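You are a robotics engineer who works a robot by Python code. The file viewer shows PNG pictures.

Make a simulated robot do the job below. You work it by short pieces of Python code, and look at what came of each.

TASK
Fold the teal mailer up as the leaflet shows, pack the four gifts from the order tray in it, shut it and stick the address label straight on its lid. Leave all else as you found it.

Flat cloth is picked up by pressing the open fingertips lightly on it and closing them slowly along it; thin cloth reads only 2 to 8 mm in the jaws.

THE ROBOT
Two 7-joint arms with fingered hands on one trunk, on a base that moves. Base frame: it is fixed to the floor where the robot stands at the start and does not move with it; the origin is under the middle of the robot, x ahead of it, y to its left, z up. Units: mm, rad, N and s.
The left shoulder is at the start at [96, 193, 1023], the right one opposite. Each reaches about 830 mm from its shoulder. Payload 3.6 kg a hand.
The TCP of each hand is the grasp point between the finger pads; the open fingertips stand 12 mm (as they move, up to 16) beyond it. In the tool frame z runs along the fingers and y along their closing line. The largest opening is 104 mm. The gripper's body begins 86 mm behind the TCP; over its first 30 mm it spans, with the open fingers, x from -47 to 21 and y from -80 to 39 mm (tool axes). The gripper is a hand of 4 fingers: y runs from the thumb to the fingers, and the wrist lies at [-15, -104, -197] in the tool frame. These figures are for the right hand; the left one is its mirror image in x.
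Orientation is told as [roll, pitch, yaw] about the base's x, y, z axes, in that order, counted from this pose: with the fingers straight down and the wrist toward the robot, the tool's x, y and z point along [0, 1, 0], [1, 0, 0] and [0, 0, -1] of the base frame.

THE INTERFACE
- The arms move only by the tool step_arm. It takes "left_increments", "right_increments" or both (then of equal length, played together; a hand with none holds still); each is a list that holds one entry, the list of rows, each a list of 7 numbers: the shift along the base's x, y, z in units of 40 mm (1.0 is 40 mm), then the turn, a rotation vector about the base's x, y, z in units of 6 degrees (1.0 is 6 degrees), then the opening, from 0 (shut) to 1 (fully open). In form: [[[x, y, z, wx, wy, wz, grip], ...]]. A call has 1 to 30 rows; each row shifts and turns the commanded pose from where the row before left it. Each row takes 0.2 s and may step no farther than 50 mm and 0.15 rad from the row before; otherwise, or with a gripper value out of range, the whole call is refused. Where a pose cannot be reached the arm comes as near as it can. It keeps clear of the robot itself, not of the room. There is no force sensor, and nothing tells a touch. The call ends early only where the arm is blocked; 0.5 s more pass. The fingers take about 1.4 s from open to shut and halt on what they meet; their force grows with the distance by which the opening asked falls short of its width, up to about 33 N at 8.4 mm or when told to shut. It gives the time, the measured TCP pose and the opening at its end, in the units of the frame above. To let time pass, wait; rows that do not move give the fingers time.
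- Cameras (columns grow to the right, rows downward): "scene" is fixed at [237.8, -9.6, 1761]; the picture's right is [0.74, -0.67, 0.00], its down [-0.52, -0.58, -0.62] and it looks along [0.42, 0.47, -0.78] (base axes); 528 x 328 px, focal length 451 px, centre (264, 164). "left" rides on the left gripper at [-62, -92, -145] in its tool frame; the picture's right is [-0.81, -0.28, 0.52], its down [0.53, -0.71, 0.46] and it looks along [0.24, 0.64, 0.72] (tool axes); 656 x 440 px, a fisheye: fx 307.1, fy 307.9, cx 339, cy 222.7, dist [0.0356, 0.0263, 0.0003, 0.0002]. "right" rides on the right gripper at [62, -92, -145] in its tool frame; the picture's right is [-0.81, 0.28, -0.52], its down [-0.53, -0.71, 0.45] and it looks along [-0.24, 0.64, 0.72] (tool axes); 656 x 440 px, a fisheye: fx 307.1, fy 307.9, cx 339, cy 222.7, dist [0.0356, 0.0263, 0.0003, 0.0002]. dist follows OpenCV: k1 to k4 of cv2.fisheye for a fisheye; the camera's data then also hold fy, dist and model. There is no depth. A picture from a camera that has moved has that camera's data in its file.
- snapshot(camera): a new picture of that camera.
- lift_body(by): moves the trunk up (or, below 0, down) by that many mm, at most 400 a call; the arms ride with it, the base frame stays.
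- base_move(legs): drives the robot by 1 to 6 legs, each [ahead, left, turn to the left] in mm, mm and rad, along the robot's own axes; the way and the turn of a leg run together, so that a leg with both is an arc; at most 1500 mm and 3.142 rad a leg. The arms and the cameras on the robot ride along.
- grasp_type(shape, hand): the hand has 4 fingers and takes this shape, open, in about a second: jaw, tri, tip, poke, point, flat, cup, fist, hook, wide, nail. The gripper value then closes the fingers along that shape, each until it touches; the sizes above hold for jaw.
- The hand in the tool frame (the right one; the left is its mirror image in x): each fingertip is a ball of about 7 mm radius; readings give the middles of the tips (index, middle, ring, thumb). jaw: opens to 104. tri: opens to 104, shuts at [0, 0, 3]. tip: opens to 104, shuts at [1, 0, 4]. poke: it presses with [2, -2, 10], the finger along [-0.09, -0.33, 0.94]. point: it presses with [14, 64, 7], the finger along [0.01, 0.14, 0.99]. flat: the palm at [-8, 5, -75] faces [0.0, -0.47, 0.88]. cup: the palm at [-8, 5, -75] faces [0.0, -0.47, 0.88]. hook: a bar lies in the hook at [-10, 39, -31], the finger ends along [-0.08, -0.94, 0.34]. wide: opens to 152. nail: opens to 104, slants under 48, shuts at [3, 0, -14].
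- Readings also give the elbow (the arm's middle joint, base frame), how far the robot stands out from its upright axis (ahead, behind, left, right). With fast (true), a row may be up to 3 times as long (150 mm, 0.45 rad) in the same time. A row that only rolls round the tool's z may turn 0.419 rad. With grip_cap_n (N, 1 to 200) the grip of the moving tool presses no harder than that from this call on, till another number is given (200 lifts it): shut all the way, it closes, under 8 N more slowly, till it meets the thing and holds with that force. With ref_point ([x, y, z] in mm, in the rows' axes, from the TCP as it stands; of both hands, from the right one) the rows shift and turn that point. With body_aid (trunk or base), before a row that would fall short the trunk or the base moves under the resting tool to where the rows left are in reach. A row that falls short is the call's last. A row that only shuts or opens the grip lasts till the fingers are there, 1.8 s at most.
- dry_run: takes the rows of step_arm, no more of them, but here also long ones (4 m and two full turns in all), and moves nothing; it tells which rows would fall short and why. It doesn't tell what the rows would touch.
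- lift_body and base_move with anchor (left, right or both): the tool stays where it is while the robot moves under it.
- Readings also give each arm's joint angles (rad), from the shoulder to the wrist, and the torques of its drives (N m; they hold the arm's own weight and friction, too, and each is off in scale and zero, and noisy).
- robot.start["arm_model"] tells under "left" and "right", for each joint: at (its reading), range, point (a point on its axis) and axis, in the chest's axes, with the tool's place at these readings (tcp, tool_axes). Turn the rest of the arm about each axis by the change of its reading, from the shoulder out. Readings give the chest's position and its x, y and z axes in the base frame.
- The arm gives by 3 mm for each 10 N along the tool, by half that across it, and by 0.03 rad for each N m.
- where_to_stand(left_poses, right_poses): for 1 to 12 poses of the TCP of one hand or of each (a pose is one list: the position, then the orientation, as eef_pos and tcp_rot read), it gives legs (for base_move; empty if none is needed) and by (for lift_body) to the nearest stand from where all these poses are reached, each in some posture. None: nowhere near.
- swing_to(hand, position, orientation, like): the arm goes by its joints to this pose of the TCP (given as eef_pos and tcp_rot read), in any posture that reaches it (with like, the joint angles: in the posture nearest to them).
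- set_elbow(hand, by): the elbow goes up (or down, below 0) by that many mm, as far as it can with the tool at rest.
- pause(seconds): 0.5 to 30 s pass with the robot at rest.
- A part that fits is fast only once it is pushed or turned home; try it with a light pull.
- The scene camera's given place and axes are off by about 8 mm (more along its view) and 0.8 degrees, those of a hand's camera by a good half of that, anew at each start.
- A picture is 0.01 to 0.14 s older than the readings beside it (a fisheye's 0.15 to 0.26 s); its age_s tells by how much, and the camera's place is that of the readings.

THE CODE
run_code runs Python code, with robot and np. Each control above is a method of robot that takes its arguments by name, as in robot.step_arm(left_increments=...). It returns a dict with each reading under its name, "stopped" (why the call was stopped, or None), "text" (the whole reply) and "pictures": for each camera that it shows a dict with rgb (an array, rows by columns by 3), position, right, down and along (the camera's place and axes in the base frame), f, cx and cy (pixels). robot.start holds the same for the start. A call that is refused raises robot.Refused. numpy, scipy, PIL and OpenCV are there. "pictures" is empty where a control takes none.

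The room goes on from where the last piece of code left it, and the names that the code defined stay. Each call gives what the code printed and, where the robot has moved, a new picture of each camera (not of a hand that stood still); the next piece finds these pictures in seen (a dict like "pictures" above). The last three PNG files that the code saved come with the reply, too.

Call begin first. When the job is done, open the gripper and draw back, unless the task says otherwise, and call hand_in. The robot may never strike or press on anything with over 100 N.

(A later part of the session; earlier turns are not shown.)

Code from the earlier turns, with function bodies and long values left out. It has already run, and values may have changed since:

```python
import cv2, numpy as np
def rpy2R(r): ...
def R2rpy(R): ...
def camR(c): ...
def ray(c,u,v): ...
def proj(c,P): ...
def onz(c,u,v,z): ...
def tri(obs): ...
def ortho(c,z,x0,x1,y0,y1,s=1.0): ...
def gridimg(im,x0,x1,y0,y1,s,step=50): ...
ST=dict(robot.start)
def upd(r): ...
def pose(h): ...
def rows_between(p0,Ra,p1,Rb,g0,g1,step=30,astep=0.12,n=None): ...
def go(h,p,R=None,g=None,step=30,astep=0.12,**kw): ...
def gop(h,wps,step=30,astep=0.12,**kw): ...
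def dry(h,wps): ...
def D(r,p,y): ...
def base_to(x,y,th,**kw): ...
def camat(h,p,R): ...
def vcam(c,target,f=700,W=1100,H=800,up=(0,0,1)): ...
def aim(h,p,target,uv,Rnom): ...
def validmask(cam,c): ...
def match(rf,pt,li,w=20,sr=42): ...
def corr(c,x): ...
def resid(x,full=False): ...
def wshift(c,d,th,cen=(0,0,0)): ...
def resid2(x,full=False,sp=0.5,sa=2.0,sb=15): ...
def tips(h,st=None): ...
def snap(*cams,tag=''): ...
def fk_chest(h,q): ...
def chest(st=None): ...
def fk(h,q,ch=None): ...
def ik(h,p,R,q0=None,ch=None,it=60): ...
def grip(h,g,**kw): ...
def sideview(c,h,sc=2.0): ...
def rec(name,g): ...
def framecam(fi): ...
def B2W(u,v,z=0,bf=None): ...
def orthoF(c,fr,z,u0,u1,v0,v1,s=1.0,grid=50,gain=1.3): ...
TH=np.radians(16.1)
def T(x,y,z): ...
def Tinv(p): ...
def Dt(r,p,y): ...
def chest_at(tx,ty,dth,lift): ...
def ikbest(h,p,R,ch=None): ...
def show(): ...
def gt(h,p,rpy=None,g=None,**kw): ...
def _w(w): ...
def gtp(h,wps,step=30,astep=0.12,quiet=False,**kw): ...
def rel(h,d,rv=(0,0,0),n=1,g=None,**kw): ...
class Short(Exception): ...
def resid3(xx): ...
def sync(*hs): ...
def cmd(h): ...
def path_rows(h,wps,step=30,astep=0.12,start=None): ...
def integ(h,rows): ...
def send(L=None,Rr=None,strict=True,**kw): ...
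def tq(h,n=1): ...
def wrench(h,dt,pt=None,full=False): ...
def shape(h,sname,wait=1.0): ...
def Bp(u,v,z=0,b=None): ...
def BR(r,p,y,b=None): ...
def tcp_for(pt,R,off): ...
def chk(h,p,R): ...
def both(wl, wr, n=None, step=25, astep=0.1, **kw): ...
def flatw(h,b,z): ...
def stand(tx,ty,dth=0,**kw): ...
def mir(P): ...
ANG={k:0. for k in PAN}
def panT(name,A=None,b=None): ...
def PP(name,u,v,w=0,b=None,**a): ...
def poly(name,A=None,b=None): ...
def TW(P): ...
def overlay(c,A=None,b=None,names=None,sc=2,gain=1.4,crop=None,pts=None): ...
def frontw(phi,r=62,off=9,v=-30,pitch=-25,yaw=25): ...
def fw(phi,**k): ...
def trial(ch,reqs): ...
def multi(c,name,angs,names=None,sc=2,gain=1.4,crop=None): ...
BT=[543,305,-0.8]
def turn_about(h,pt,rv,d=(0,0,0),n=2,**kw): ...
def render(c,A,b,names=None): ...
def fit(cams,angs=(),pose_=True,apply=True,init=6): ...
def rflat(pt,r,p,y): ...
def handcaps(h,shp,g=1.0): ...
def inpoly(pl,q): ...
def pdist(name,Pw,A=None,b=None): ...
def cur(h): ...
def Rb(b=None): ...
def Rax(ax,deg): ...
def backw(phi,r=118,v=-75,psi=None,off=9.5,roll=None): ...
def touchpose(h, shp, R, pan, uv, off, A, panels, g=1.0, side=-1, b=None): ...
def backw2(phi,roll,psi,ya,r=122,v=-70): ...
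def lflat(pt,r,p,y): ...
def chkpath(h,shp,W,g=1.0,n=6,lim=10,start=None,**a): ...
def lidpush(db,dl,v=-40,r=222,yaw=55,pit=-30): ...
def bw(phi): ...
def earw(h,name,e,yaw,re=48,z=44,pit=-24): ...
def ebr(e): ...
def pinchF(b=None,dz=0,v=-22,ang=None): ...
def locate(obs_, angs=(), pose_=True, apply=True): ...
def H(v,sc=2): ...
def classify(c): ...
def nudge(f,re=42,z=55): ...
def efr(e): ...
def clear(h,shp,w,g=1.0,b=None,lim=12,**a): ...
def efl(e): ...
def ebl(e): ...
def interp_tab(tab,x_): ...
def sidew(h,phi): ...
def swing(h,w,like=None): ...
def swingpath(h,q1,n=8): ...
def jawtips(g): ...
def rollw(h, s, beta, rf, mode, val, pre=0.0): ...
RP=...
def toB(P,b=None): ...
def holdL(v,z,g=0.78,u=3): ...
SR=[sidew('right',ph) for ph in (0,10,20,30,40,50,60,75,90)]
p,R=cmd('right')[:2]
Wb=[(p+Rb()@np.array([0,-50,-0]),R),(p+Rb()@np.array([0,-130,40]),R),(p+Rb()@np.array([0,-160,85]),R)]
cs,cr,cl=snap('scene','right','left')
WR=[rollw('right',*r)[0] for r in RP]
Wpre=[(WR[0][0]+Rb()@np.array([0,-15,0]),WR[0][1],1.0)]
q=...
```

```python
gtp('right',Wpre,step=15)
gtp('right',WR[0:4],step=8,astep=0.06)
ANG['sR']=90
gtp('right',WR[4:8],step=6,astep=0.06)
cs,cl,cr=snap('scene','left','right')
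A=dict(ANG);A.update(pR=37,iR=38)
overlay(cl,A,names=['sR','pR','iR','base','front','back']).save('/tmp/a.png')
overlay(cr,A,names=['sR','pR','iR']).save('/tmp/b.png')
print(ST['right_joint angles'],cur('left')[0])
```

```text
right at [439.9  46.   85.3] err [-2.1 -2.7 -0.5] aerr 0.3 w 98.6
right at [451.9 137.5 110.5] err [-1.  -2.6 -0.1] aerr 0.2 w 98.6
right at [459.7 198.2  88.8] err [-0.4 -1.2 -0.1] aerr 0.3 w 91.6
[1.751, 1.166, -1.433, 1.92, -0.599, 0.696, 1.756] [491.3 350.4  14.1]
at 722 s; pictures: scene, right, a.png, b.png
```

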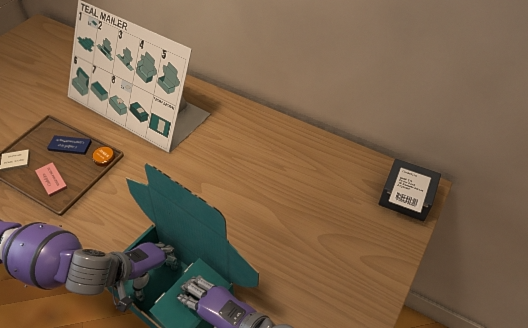

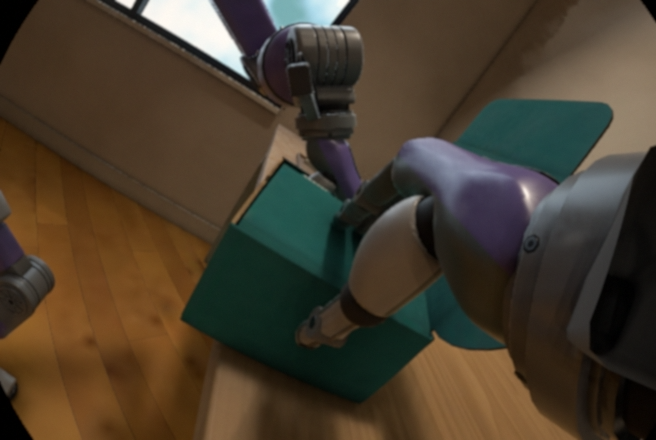

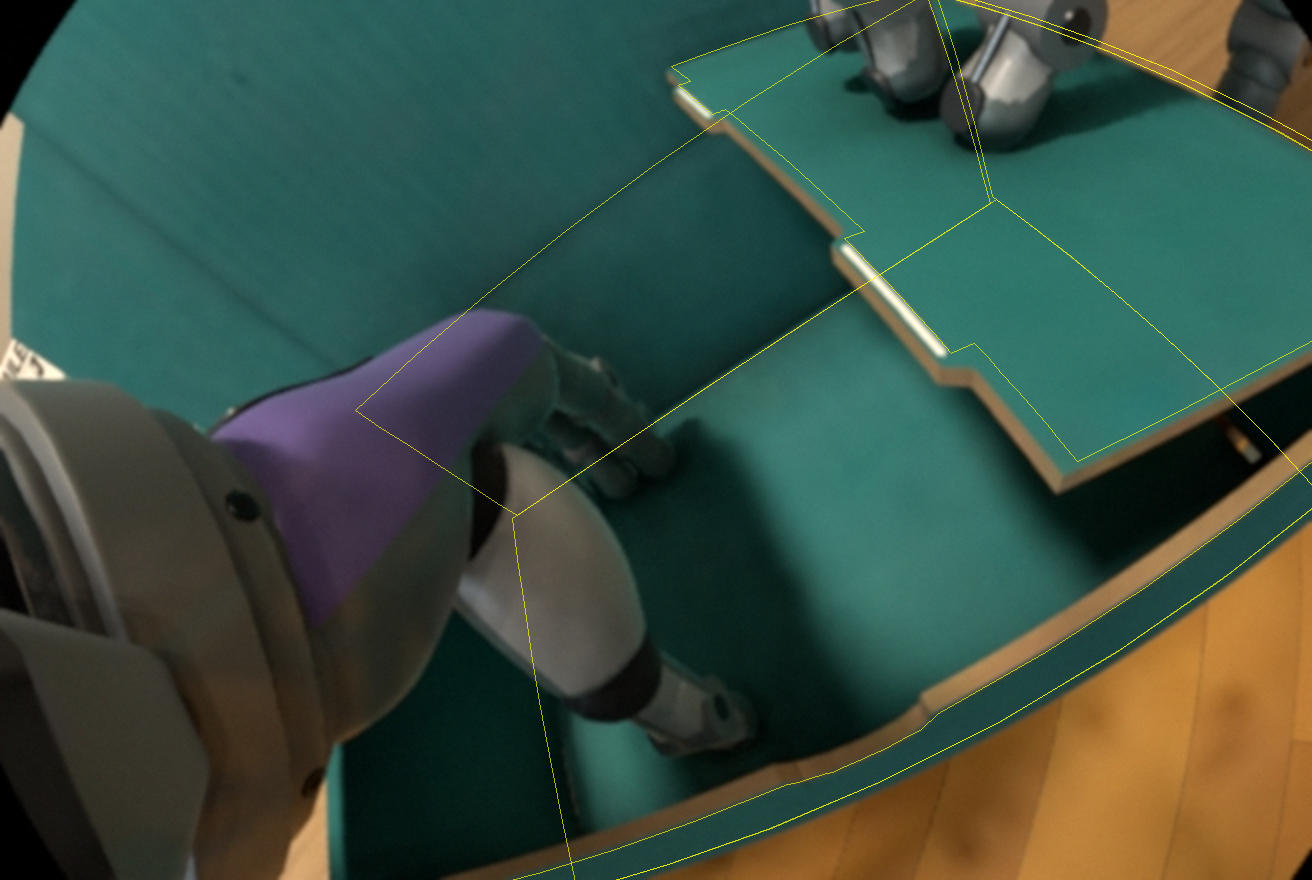

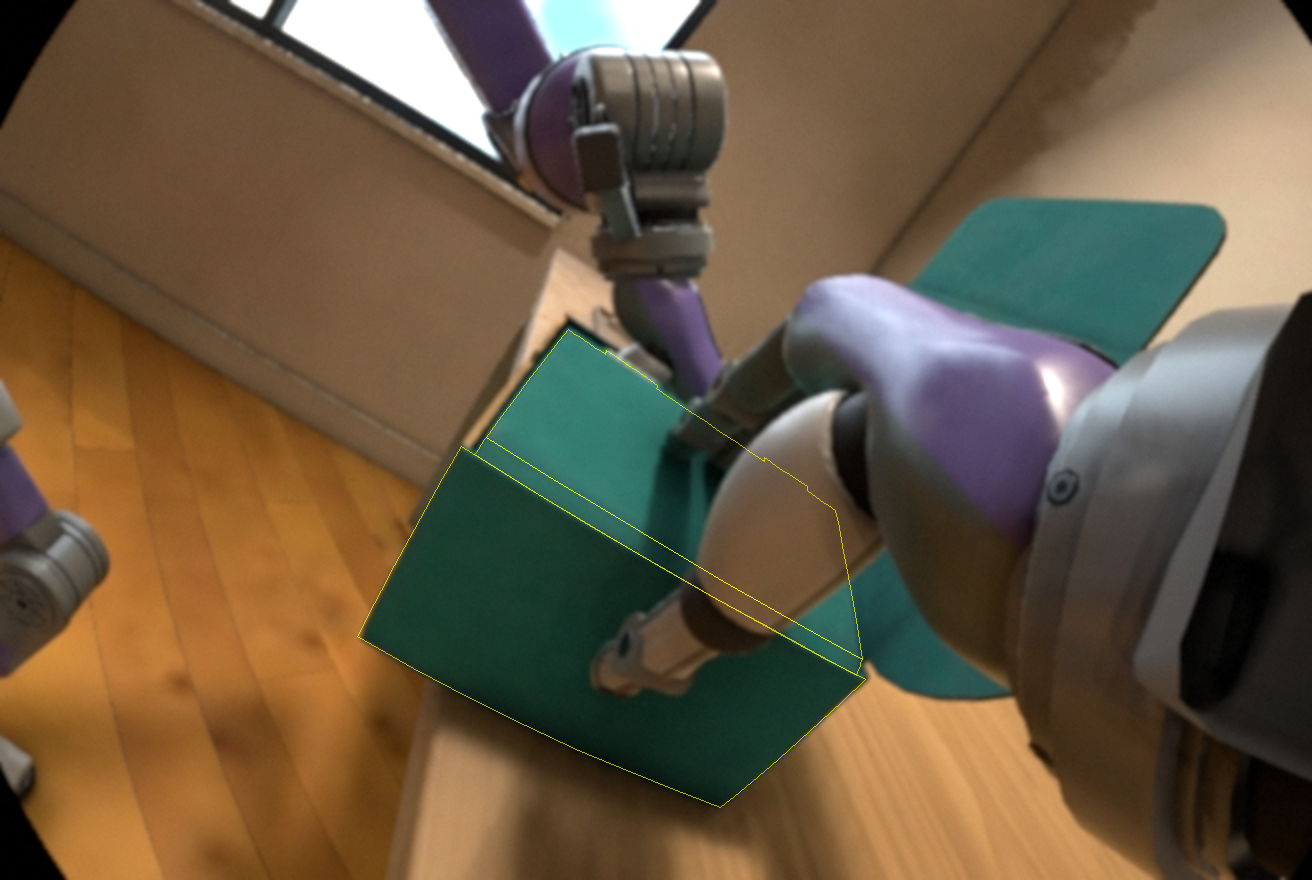

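```python
gtp('right',WR[8:11],step=5,astep=0.05,grip_cap_n=22)
cl=snap('left'); overlay(cl,names=[]).save('/tmp/a.png')
print(toB(Tinv(tips('right'))))
gtp('right',WR[11:13],step=4,astep=0.04)
upd(robot.pause(seconds=1.0))
cl=snap('left'); overlay(cl,names=[],gain=1.8).save('/tmp/b.png')
print(ST['right_joint angles'],cur('left')[0],ST['right_width'],toB(Tinv(tips('right'))))
```

```text
right at [460.3 210.7  60.2] err [-1.4 -2.   1.1] aerr 0.5 w 59.1
[[ -14.6  -60.3   68.1]
 [   1.6  -60.3   68.1]
 [  17.9  -61.8   71.4]
 [  -9.2 -130.2   45.2]]
right at [461.1 202.9  42.4] err [ 0.3 -2.   0. ] aerr 0.4 w 36.5
[2.131, 0.979, -1.817, 1.963, -1.208, 0.703, 2.426] [492.  350.   14.6] 34.3 [[ -14.   -79.1   40.9]
 [   3.7  -78.4   40.4]
 [  19.4  -77.    44.8]
 [  -7.8 -127.6   37.5]]
at 727 s; pictures: scene, right, a.png, b.png
```

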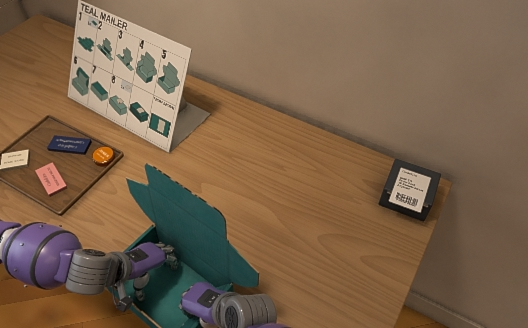

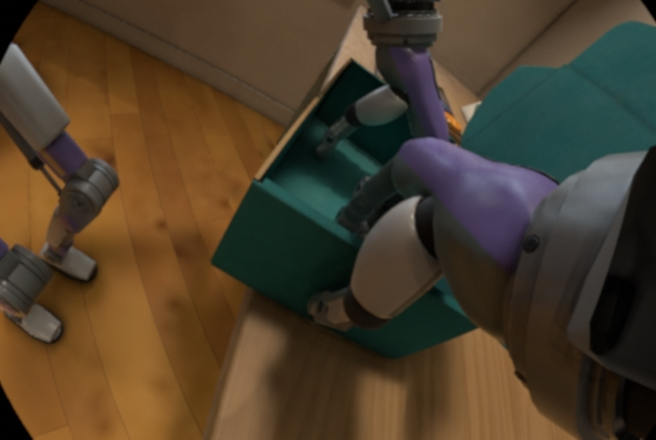

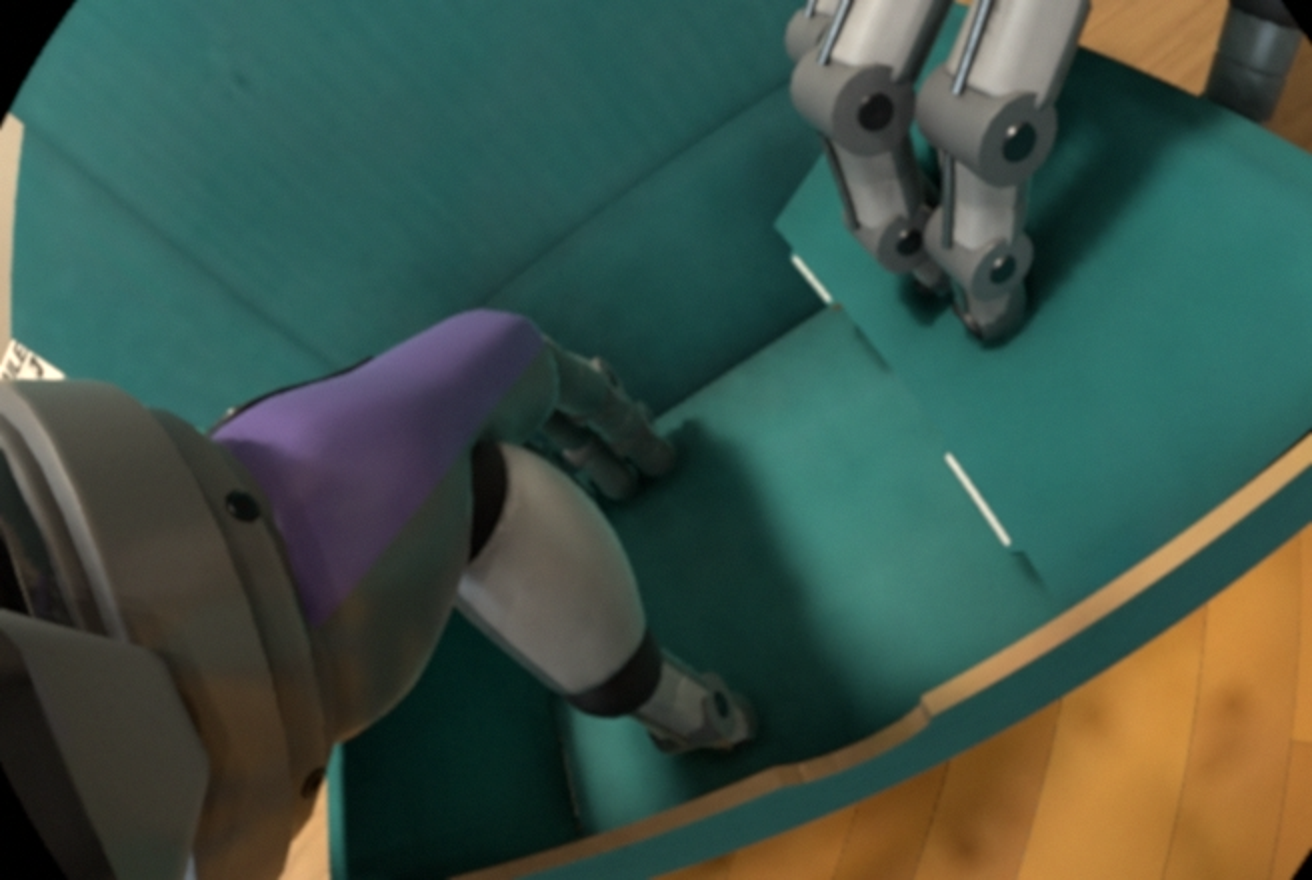

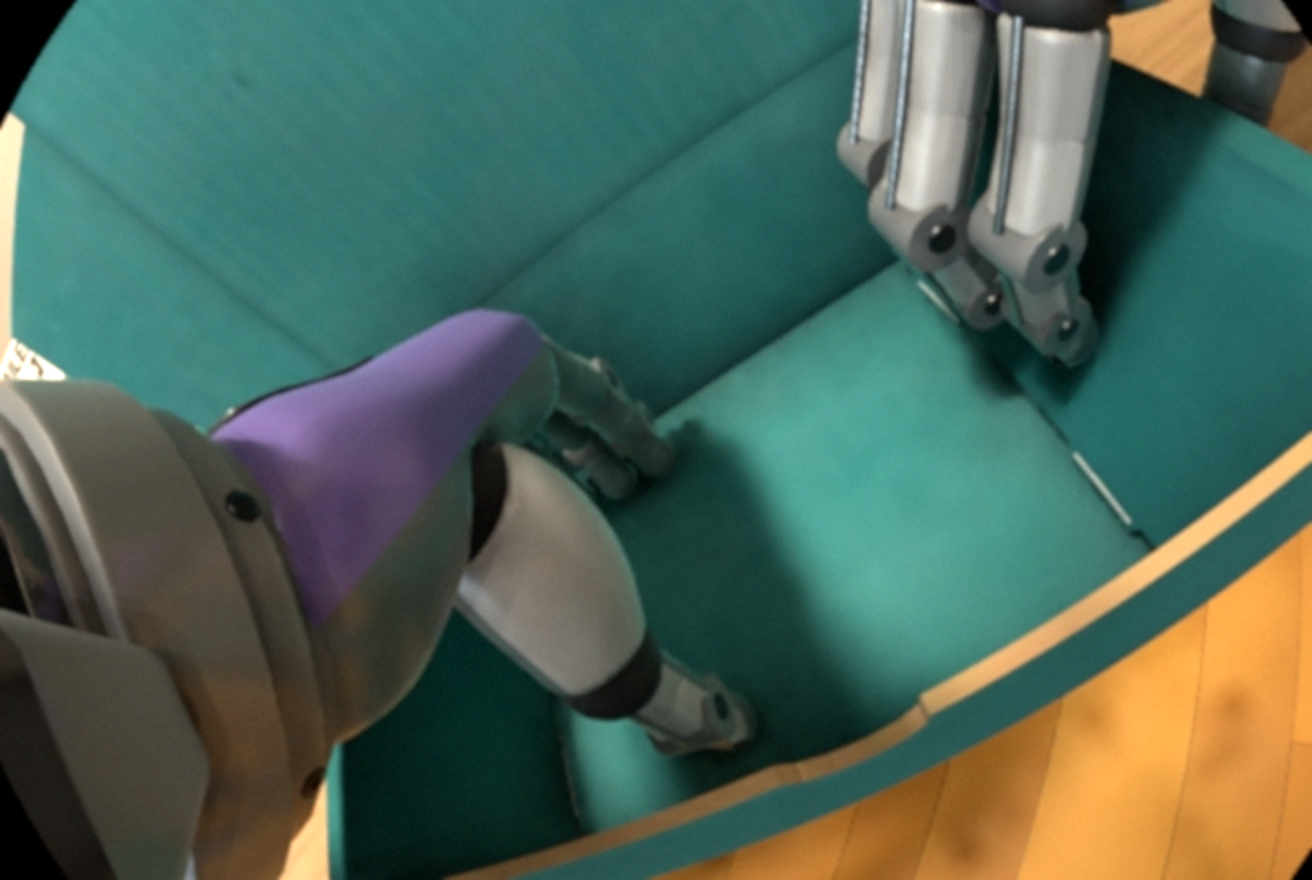

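```python
Rf=WR[14][1]
for (v,z,g) in [(-106,41,0.26),(-110,44,0.17),(-113,47,0.0)]:
    gtp('right',[(Bp(-8,v,z),Rf,g)],step=2,astep=0.03,quiet=True)
    upd(robot.pause(seconds=1.2))
    print(ST['right_width'],toB(Tinv(tips('right'))).round(1).tolist(), cur('left')[0], cur('right')[0]-cmd('right')[0])
cl=snap('left'); overlay(cl,names=[],gain=2.5,sc=3,crop=(356,0,656,320)).save('/tmp/b.png')
```

```text
25.8 [[-13.1, -87.7, 37.7], [2.2, -87.6, 38.6], [20.5, -88.7, 41.2], [-9.0, -127.7, 38.9]] [491.8 350.2  14.2] [-0.3 -1.2  0.7]
19.8 [[-14.6, -92.2, 39.6], [1.7, -91.7, 39.5], [19.4, -92.4, 43.4], [-8.7, -125.5, 40.9]] [492.  350.3  14.4] [-1.   0.8 -0.8]
15.6 [[-13.6, -100.3, 41.7], [1.8, -99.8, 42.7], [18.9, -99.8, 45.3], [-9.1, -124.8, 42.6]] [491.3 351.1  14.4] [-1.2 -0.2 -1.8]
at 734 s; pictures: scene, right, b.png
```

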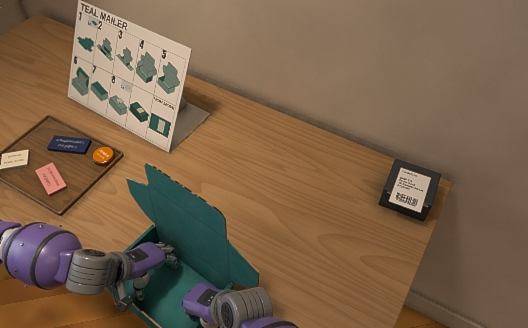

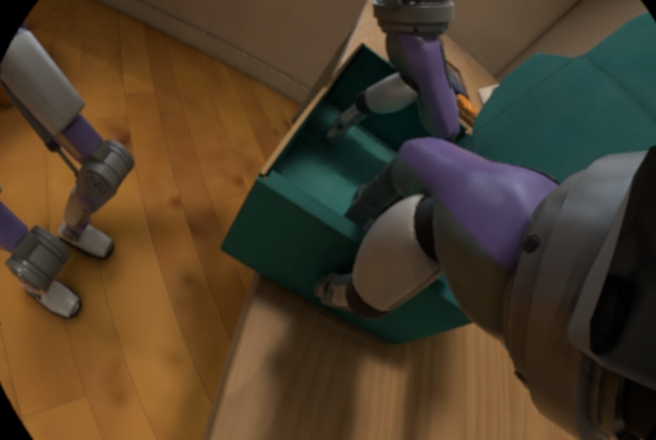

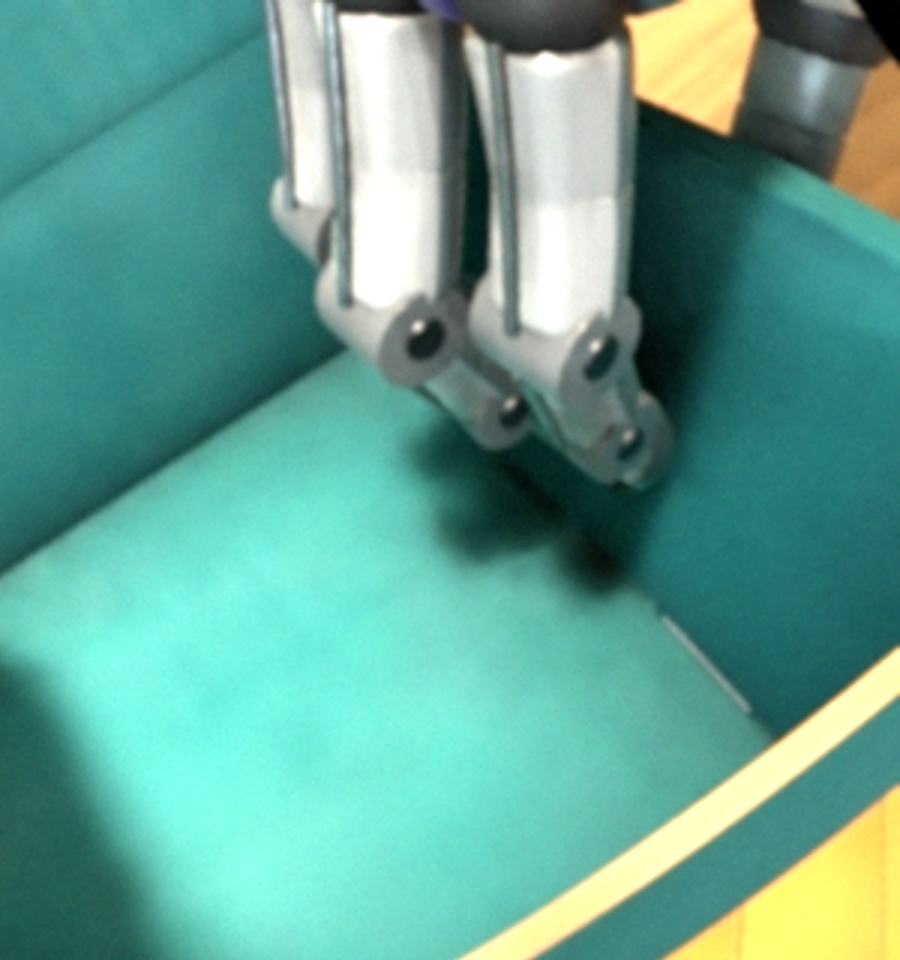

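```python
for k in range(2):
    upd(robot.pause(seconds=1.0))
    print(ST['right_width'],toB(Tinv(tips('right'))).round(1).tolist(), cur('left')[0], cur('right')[0]-cmd('right')[0])
gtp('right',[(Bp(-8,-114,49.5),Rf,0.0)],step=1,quiet=True)
for k in range(2):
    upd(robot.pause(seconds=1.0))
    print(ST['right_width'],toB(Tinv(tips('right'))).round(1).tolist(), cur('left')[0], cur('right')[0]-cmd('right')[0])
cl=snap('left'); overlay(cl,names=[],gain=2.5,sc=3,crop=(356,0,656,320)).save('/tmp/b.png')
```

```text
9.6 [[-12.7, -105.0, 42.0], [2.8, -104.7, 41.6], [18.6, -104.7, 46.4], [-9.4, -124.1, 42.4]] [491.6 351.2  14.6] [-0.9 -0.8 -2.4]
9.5 [[-12.8, -105.0, 41.9], [2.7, -104.7, 41.5], [18.5, -104.6, 46.3], [-9.5, -124.1, 42.3]] [491.6 351.2  14.5] [-1.  -0.8 -2.5]
6.7 [[-15.4, -107.1, 45.2], [4.0, -106.7, 45.5], [20.9, -106.4, 48.0], [-8.7, -126.2, 46.2]] [491.7 350.2  14. ] [ 1.  -2.5 -1.3]
5.8 [[-12.5, -105.6, 43.9], [4.1, -105.3, 45.7], [21.5, -105.2, 50.1], [-8.0, -125.8, 46.3]] [491.6 350.   14.2] [ 1.3 -1.2 -1.1]
at 740 s; pictures: scene, right, b.png
```

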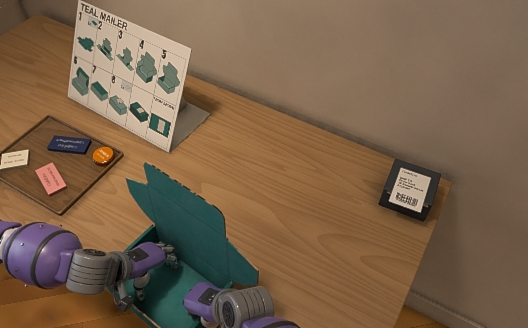

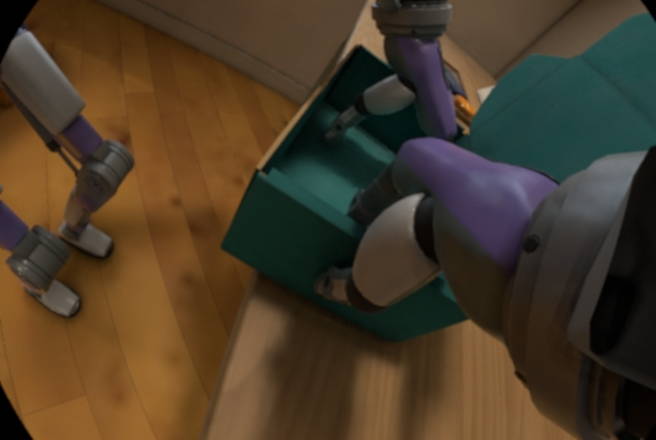

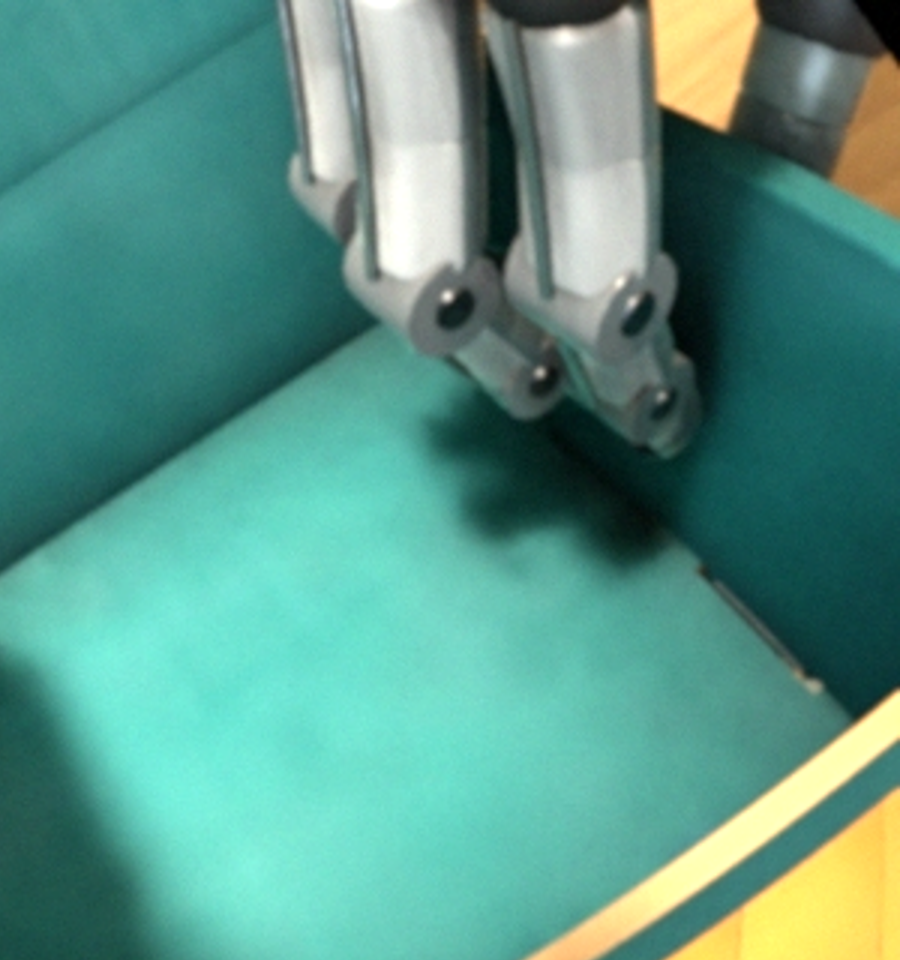

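```python
gtp('right',[(Bp(-8,-115,39),Rf,0.0)],step=2)
upd(robot.pause(seconds=4))
grip('right',0.4)
upd(robot.pause(seconds=1.0))
ANG.update(sR=90,pR=90,iR=90,eFR=90,eBR=90,eFL=90,eBL=90)
gtp('right',[(Bp(-8,-115,120),Rf,0.4)],step=15)
cl=snap('left'); overlay(cl,names=[],gain=2.5,sc=3,crop=(356,0,656,320)).save('/tmp/b.png')
overlay(cl).save('/tmp/a.png')
```

```text
right at [458.4 190.4  42.9] err [-0.8 -1.6  3.9] aerr 0.3 w 6.8
right at [457.3 190.8 119.4] err [-1.8 -1.2 -0.6] aerr 0.3 w 39.5
at 750 s; pictures: scene, right, b.png, a.png
```

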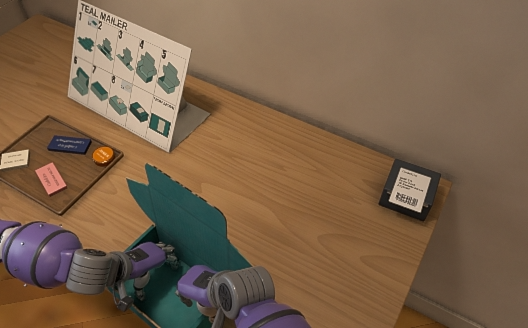

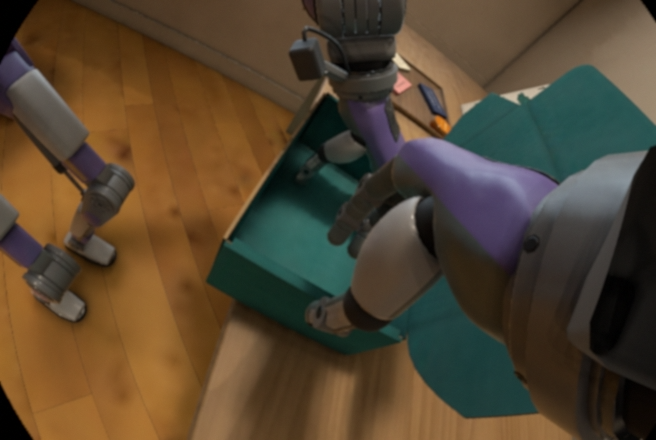

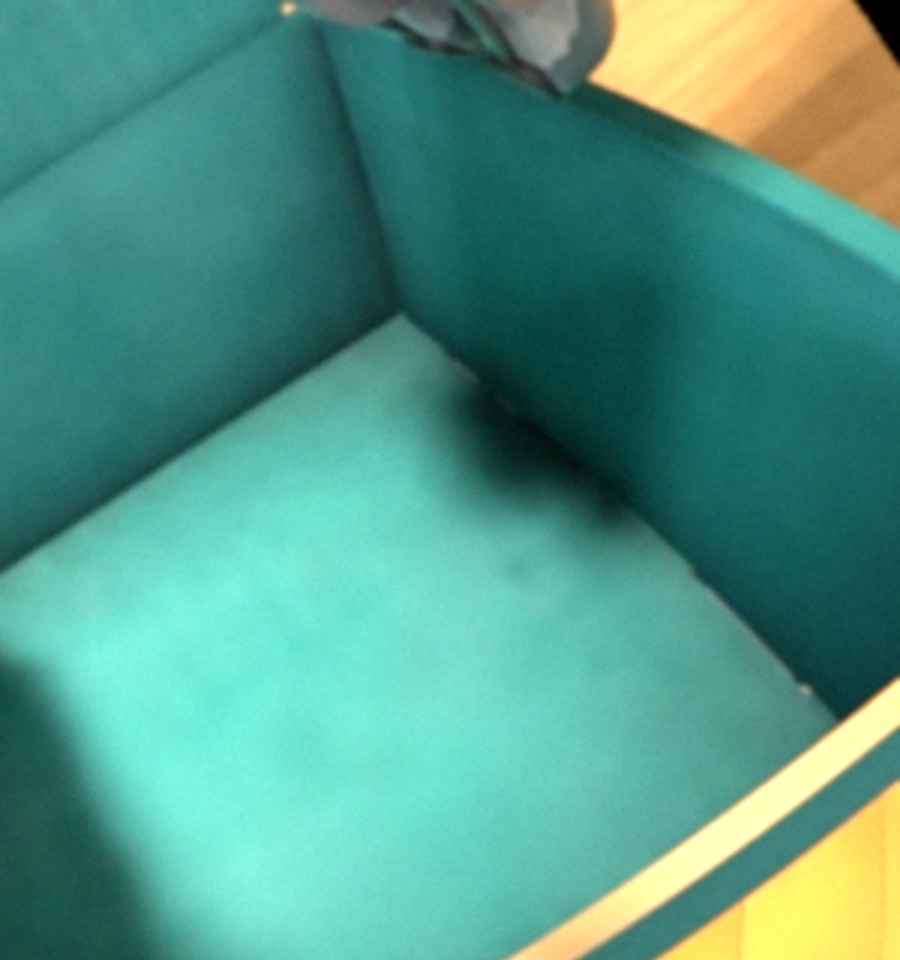

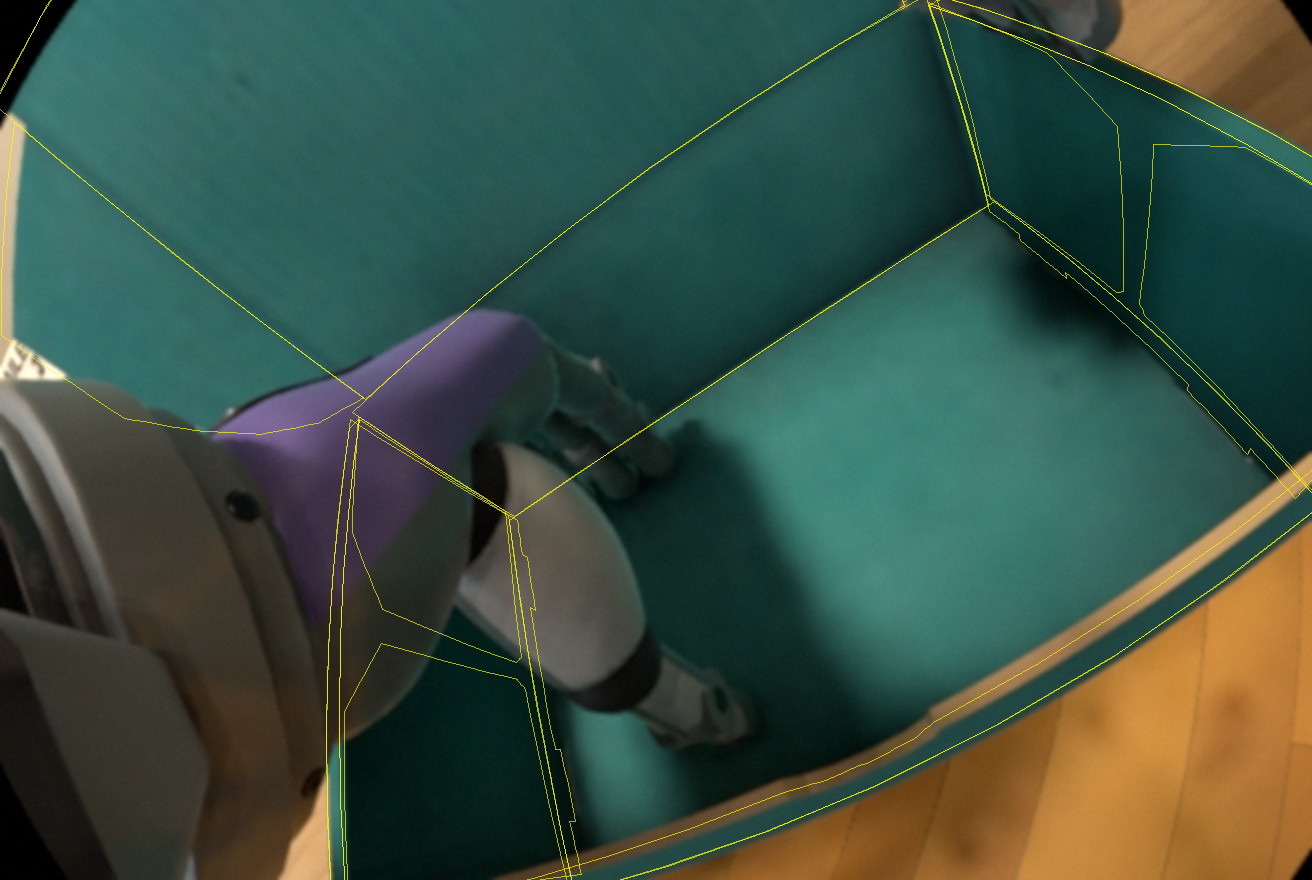

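```python
def wallpinch(h,z=42,u=5,g=0.4,b=None):
    sv=1 if h=='left' else -1
    return (Bp(u,sv*115,z,b),BR(0,0,-sv*90,b),g)
WL=[holdL(48,25),holdL(48,130),(Bp(-5,90,135),BR(0,0,-50),0.6),wallpinch('left',125),wallpinch('left')]
chkpath('left','jaw',WL,0.78)
print(dry('left',[_w(w) for w in WL])[:200])
gtp('left',WL[:1],step=6); gtp('left',WL[1:4],step=20)
cs,cl,cr=snap('scene','left','right'); fit([cs,cl,cr],['back','lid'],True)
overlay(cl).save('/tmp/a.png'); overlay(cr).save('/tmp/b.png')
print(ST['left_joint angles'],ST['right_joint angles'])
```

```text
seg 0 {'base': '3 middle', 'back': '7 index', 'table': '5 middle'}
every row is in reach
left fingertips at the last pose, as now bent (base frame): [[367.0, 493.0, 817.0], [384.0, 495.0, 818.0], [400.0, 497.0, 821.0], [357.0, 588.0, 818.0]]
left at [490.8 352.1  25.1] err [ 1.3 -0.4  0.1] aerr 0.2 w 81.9
left at [500.3 417.4 123.4] err [ 0.8 -1.4 -1.6] aerr 0.2 w 40.2
fit [483.8 306.   -7.3] {'back': np.float64(85.8), 'lid': np.float64(9.9)} cost 19187 -> 17656
[1.782, 0.806, -1.012, 1.71, 1.84, -1.456, -0.843] [2.332, 0.986, -1.768, 2.0, -1.161, 0.922, 2.566]
at 756 s; pictures: scene, left, a.png, b.png
```

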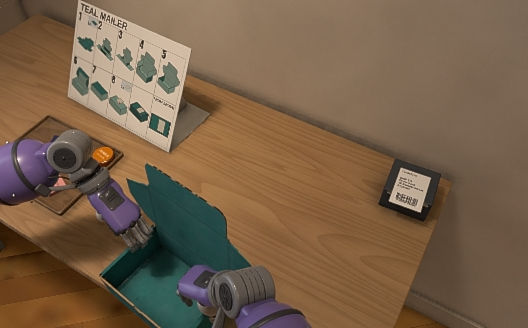

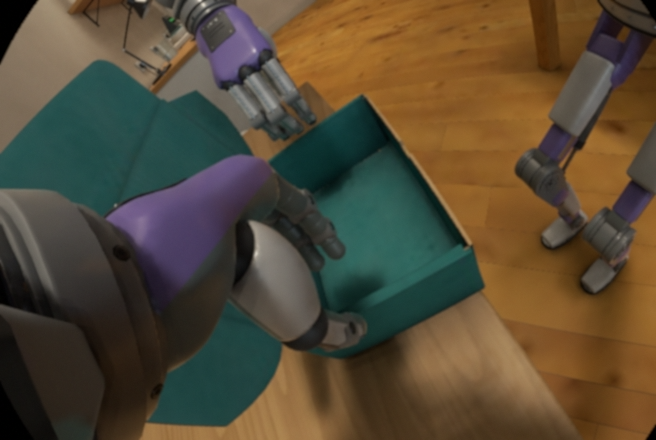

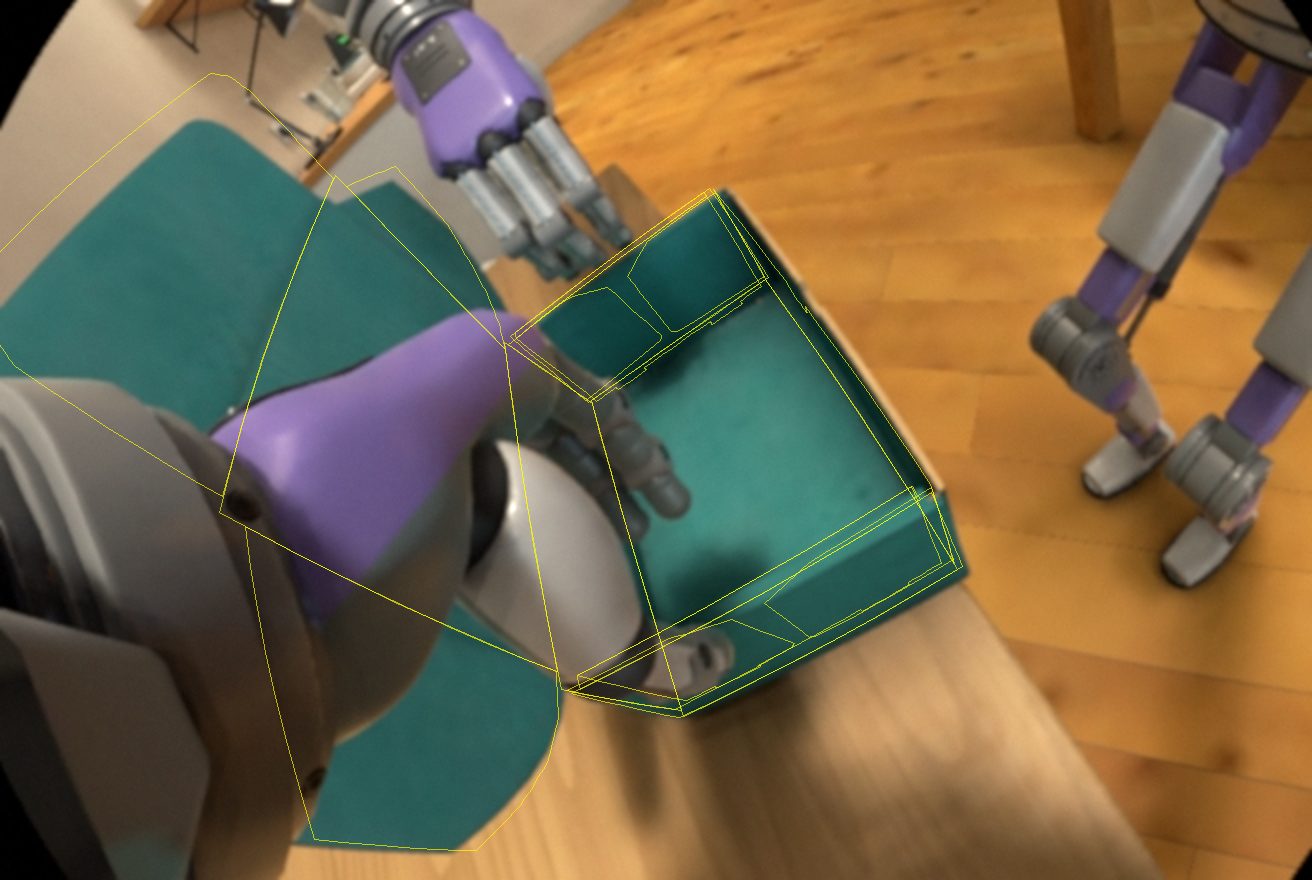

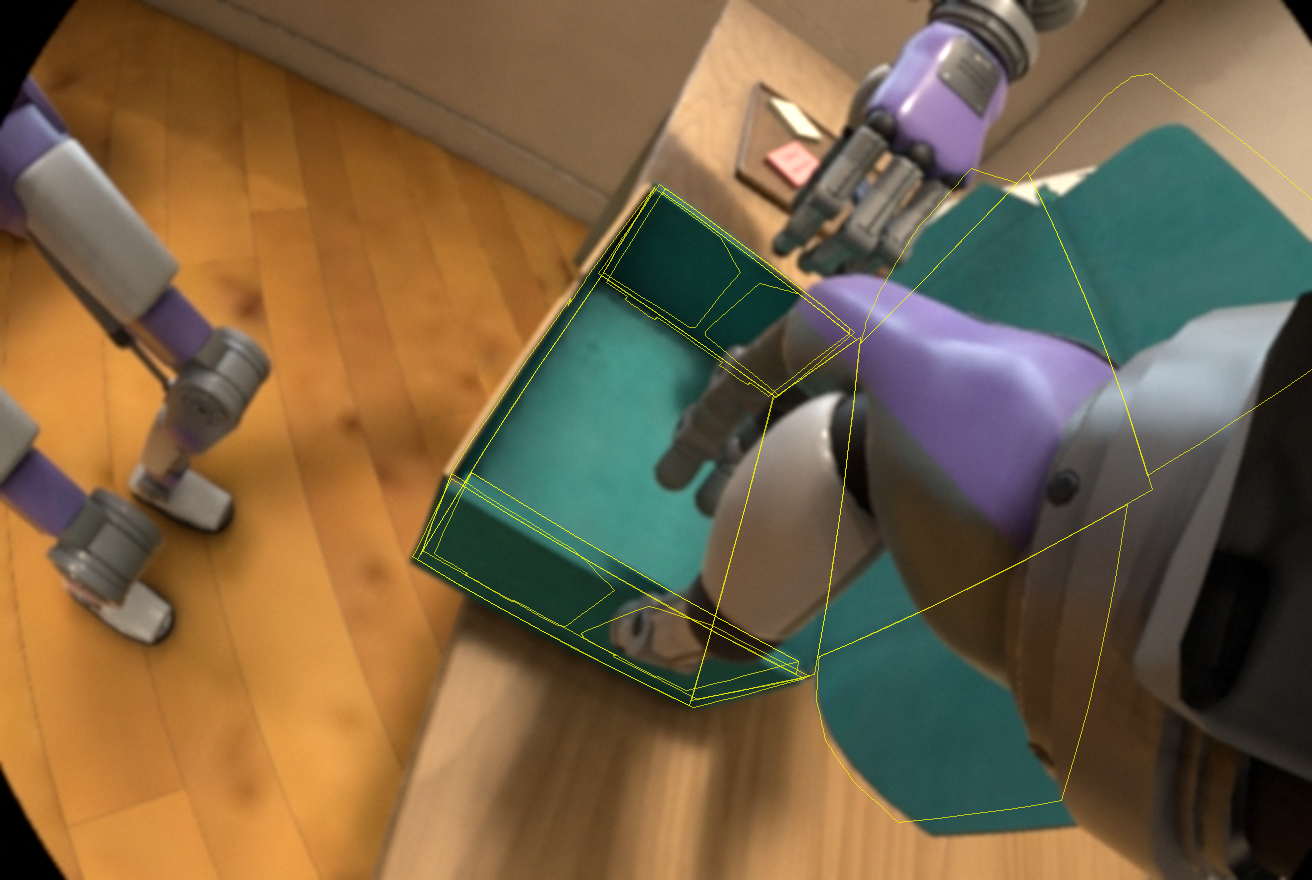

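```python
ANG.update(back=88.0,lid=-1.75); BT[:]=[480.8,305.2,-6.8]
fit([cs],[],True)
overlay(cl).save('/tmp/a.png')
both([wallpinch('left',120),wallpinch('left')],[wallpinch('right',120),wallpinch('right')],step=12)
rows=[[0,0,0,0,0,0,0.0]]
send(rows,rows,grip_cap_n=14); upd(robot.pause(seconds=1.0))
print(toB(Tinv(tips('left'))),toB(Tinv(tips('right'))))
```

```text
fit [481.6 303.7  -7.2] {} cost 745 -> 712
left at [502.8 416.7  41.7] err [ 1.8 -0.4 -0.3] w 40.3
right at [470.7 187.8  43.4] err [-1.3 -1.1  1.4] w 39.5
[[  0.6 106.6  37.9]
 [ 18.  105.4  37.5]
 [ 33.2 105.6  40.7]
 [  6.9 125.7  38.8]] [[  -0.4 -106.4   38.7]
 [  15.8 -105.4   37.8]
 [  33.8 -105.7   42.1]
 [   5.3 -125.9   38.7]]
at 762 s; pictures: scene, right, left, a.png
```

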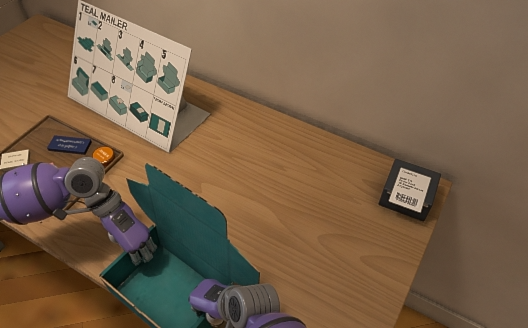

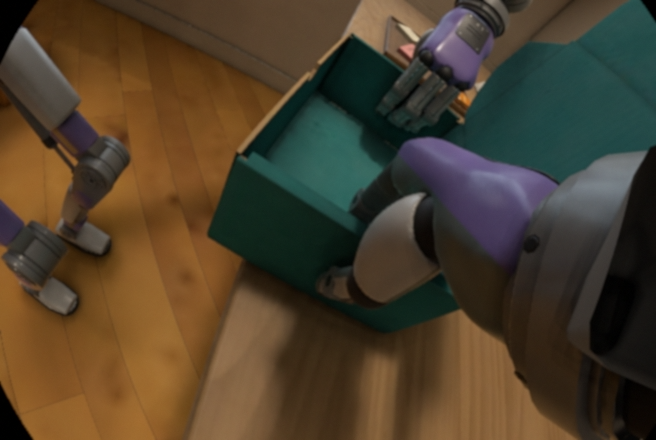

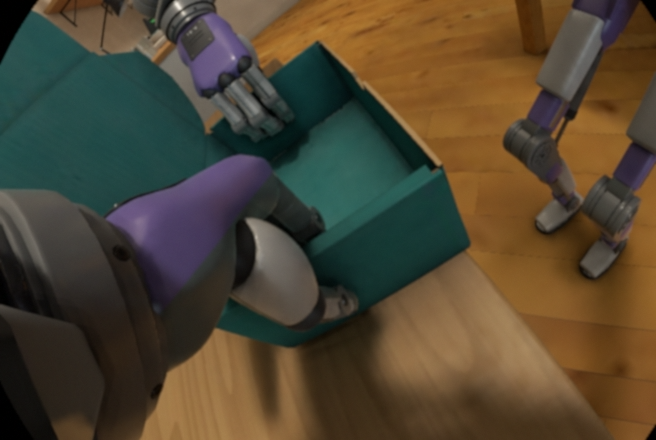

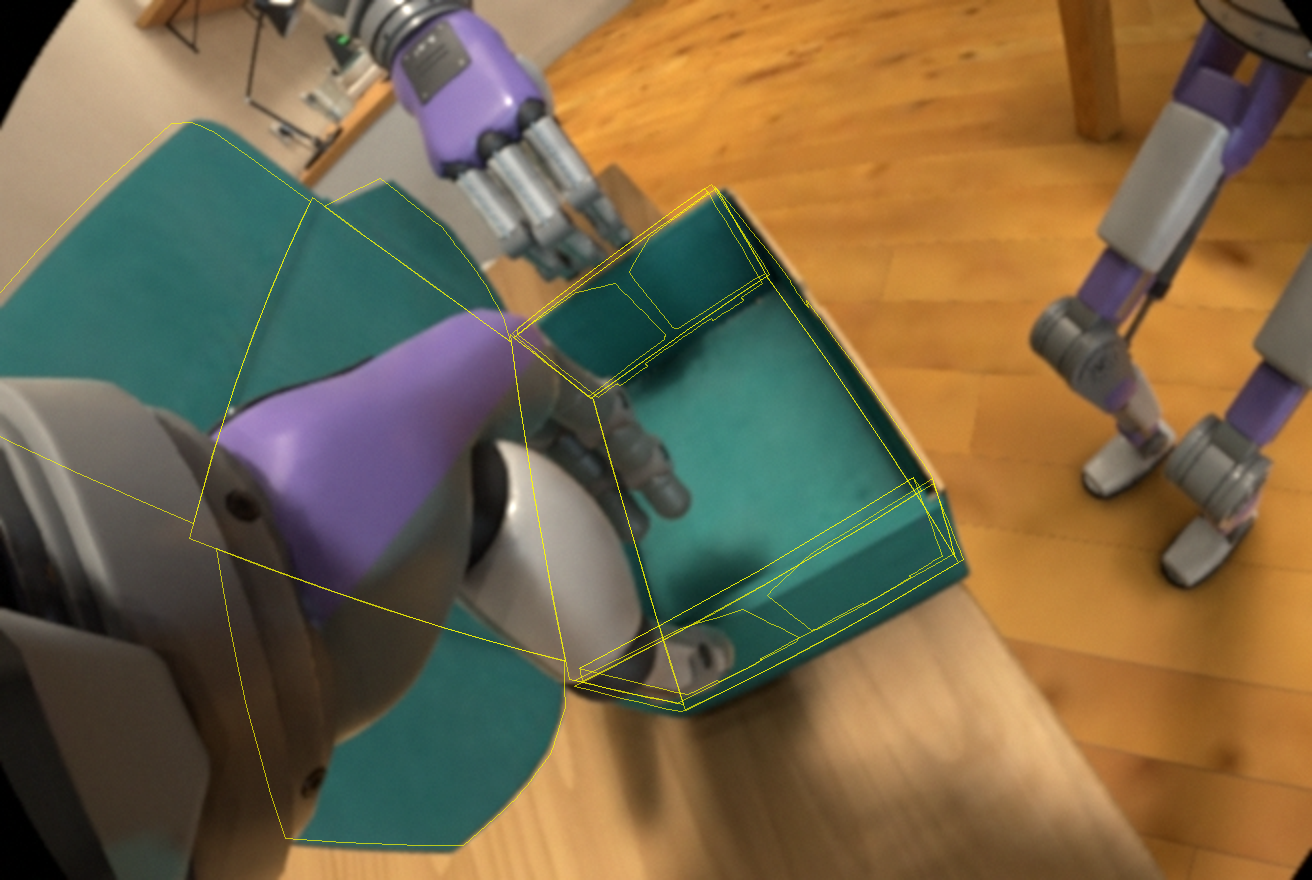

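```python
both([wallpinch('left',57,g=0.0)],[wallpinch('right',57,g=0.0)],step=4)
b2=[BT[0],BT[1],0.0]
both([wallpinch('left',57,g=0.0,b=b2)],[wallpinch('right',57,g=0.0,b=b2)],step=4,astep=0.03)
cs,cr=snap('scene','right'); overlay(cr,names=[]).save('/tmp/a.png')
print(Tinv(np.r_[ST['robot x, y, heading'][:2],0]), np.degrees(ST['robot x, y, heading'][2]-TH))
```

```text
left at [501.9 416.6  55.3] err [ 0.9 -0.6 -1.7] w 2.6
right at [471.6 186.8  59.1] err [-0.4 -2.1  2.1] w 4.2
left at [487.8 419.2  55.9] err [ 1.2  0.5 -1.1] w 2.5
right at [486.5 187.6  57.8] err [-0.  -1.1  0.8] w 4.3
[   5.6  296.3 -780. ] -0.34366063390236035
at 764 s; pictures: scene, right, left, a.png
```

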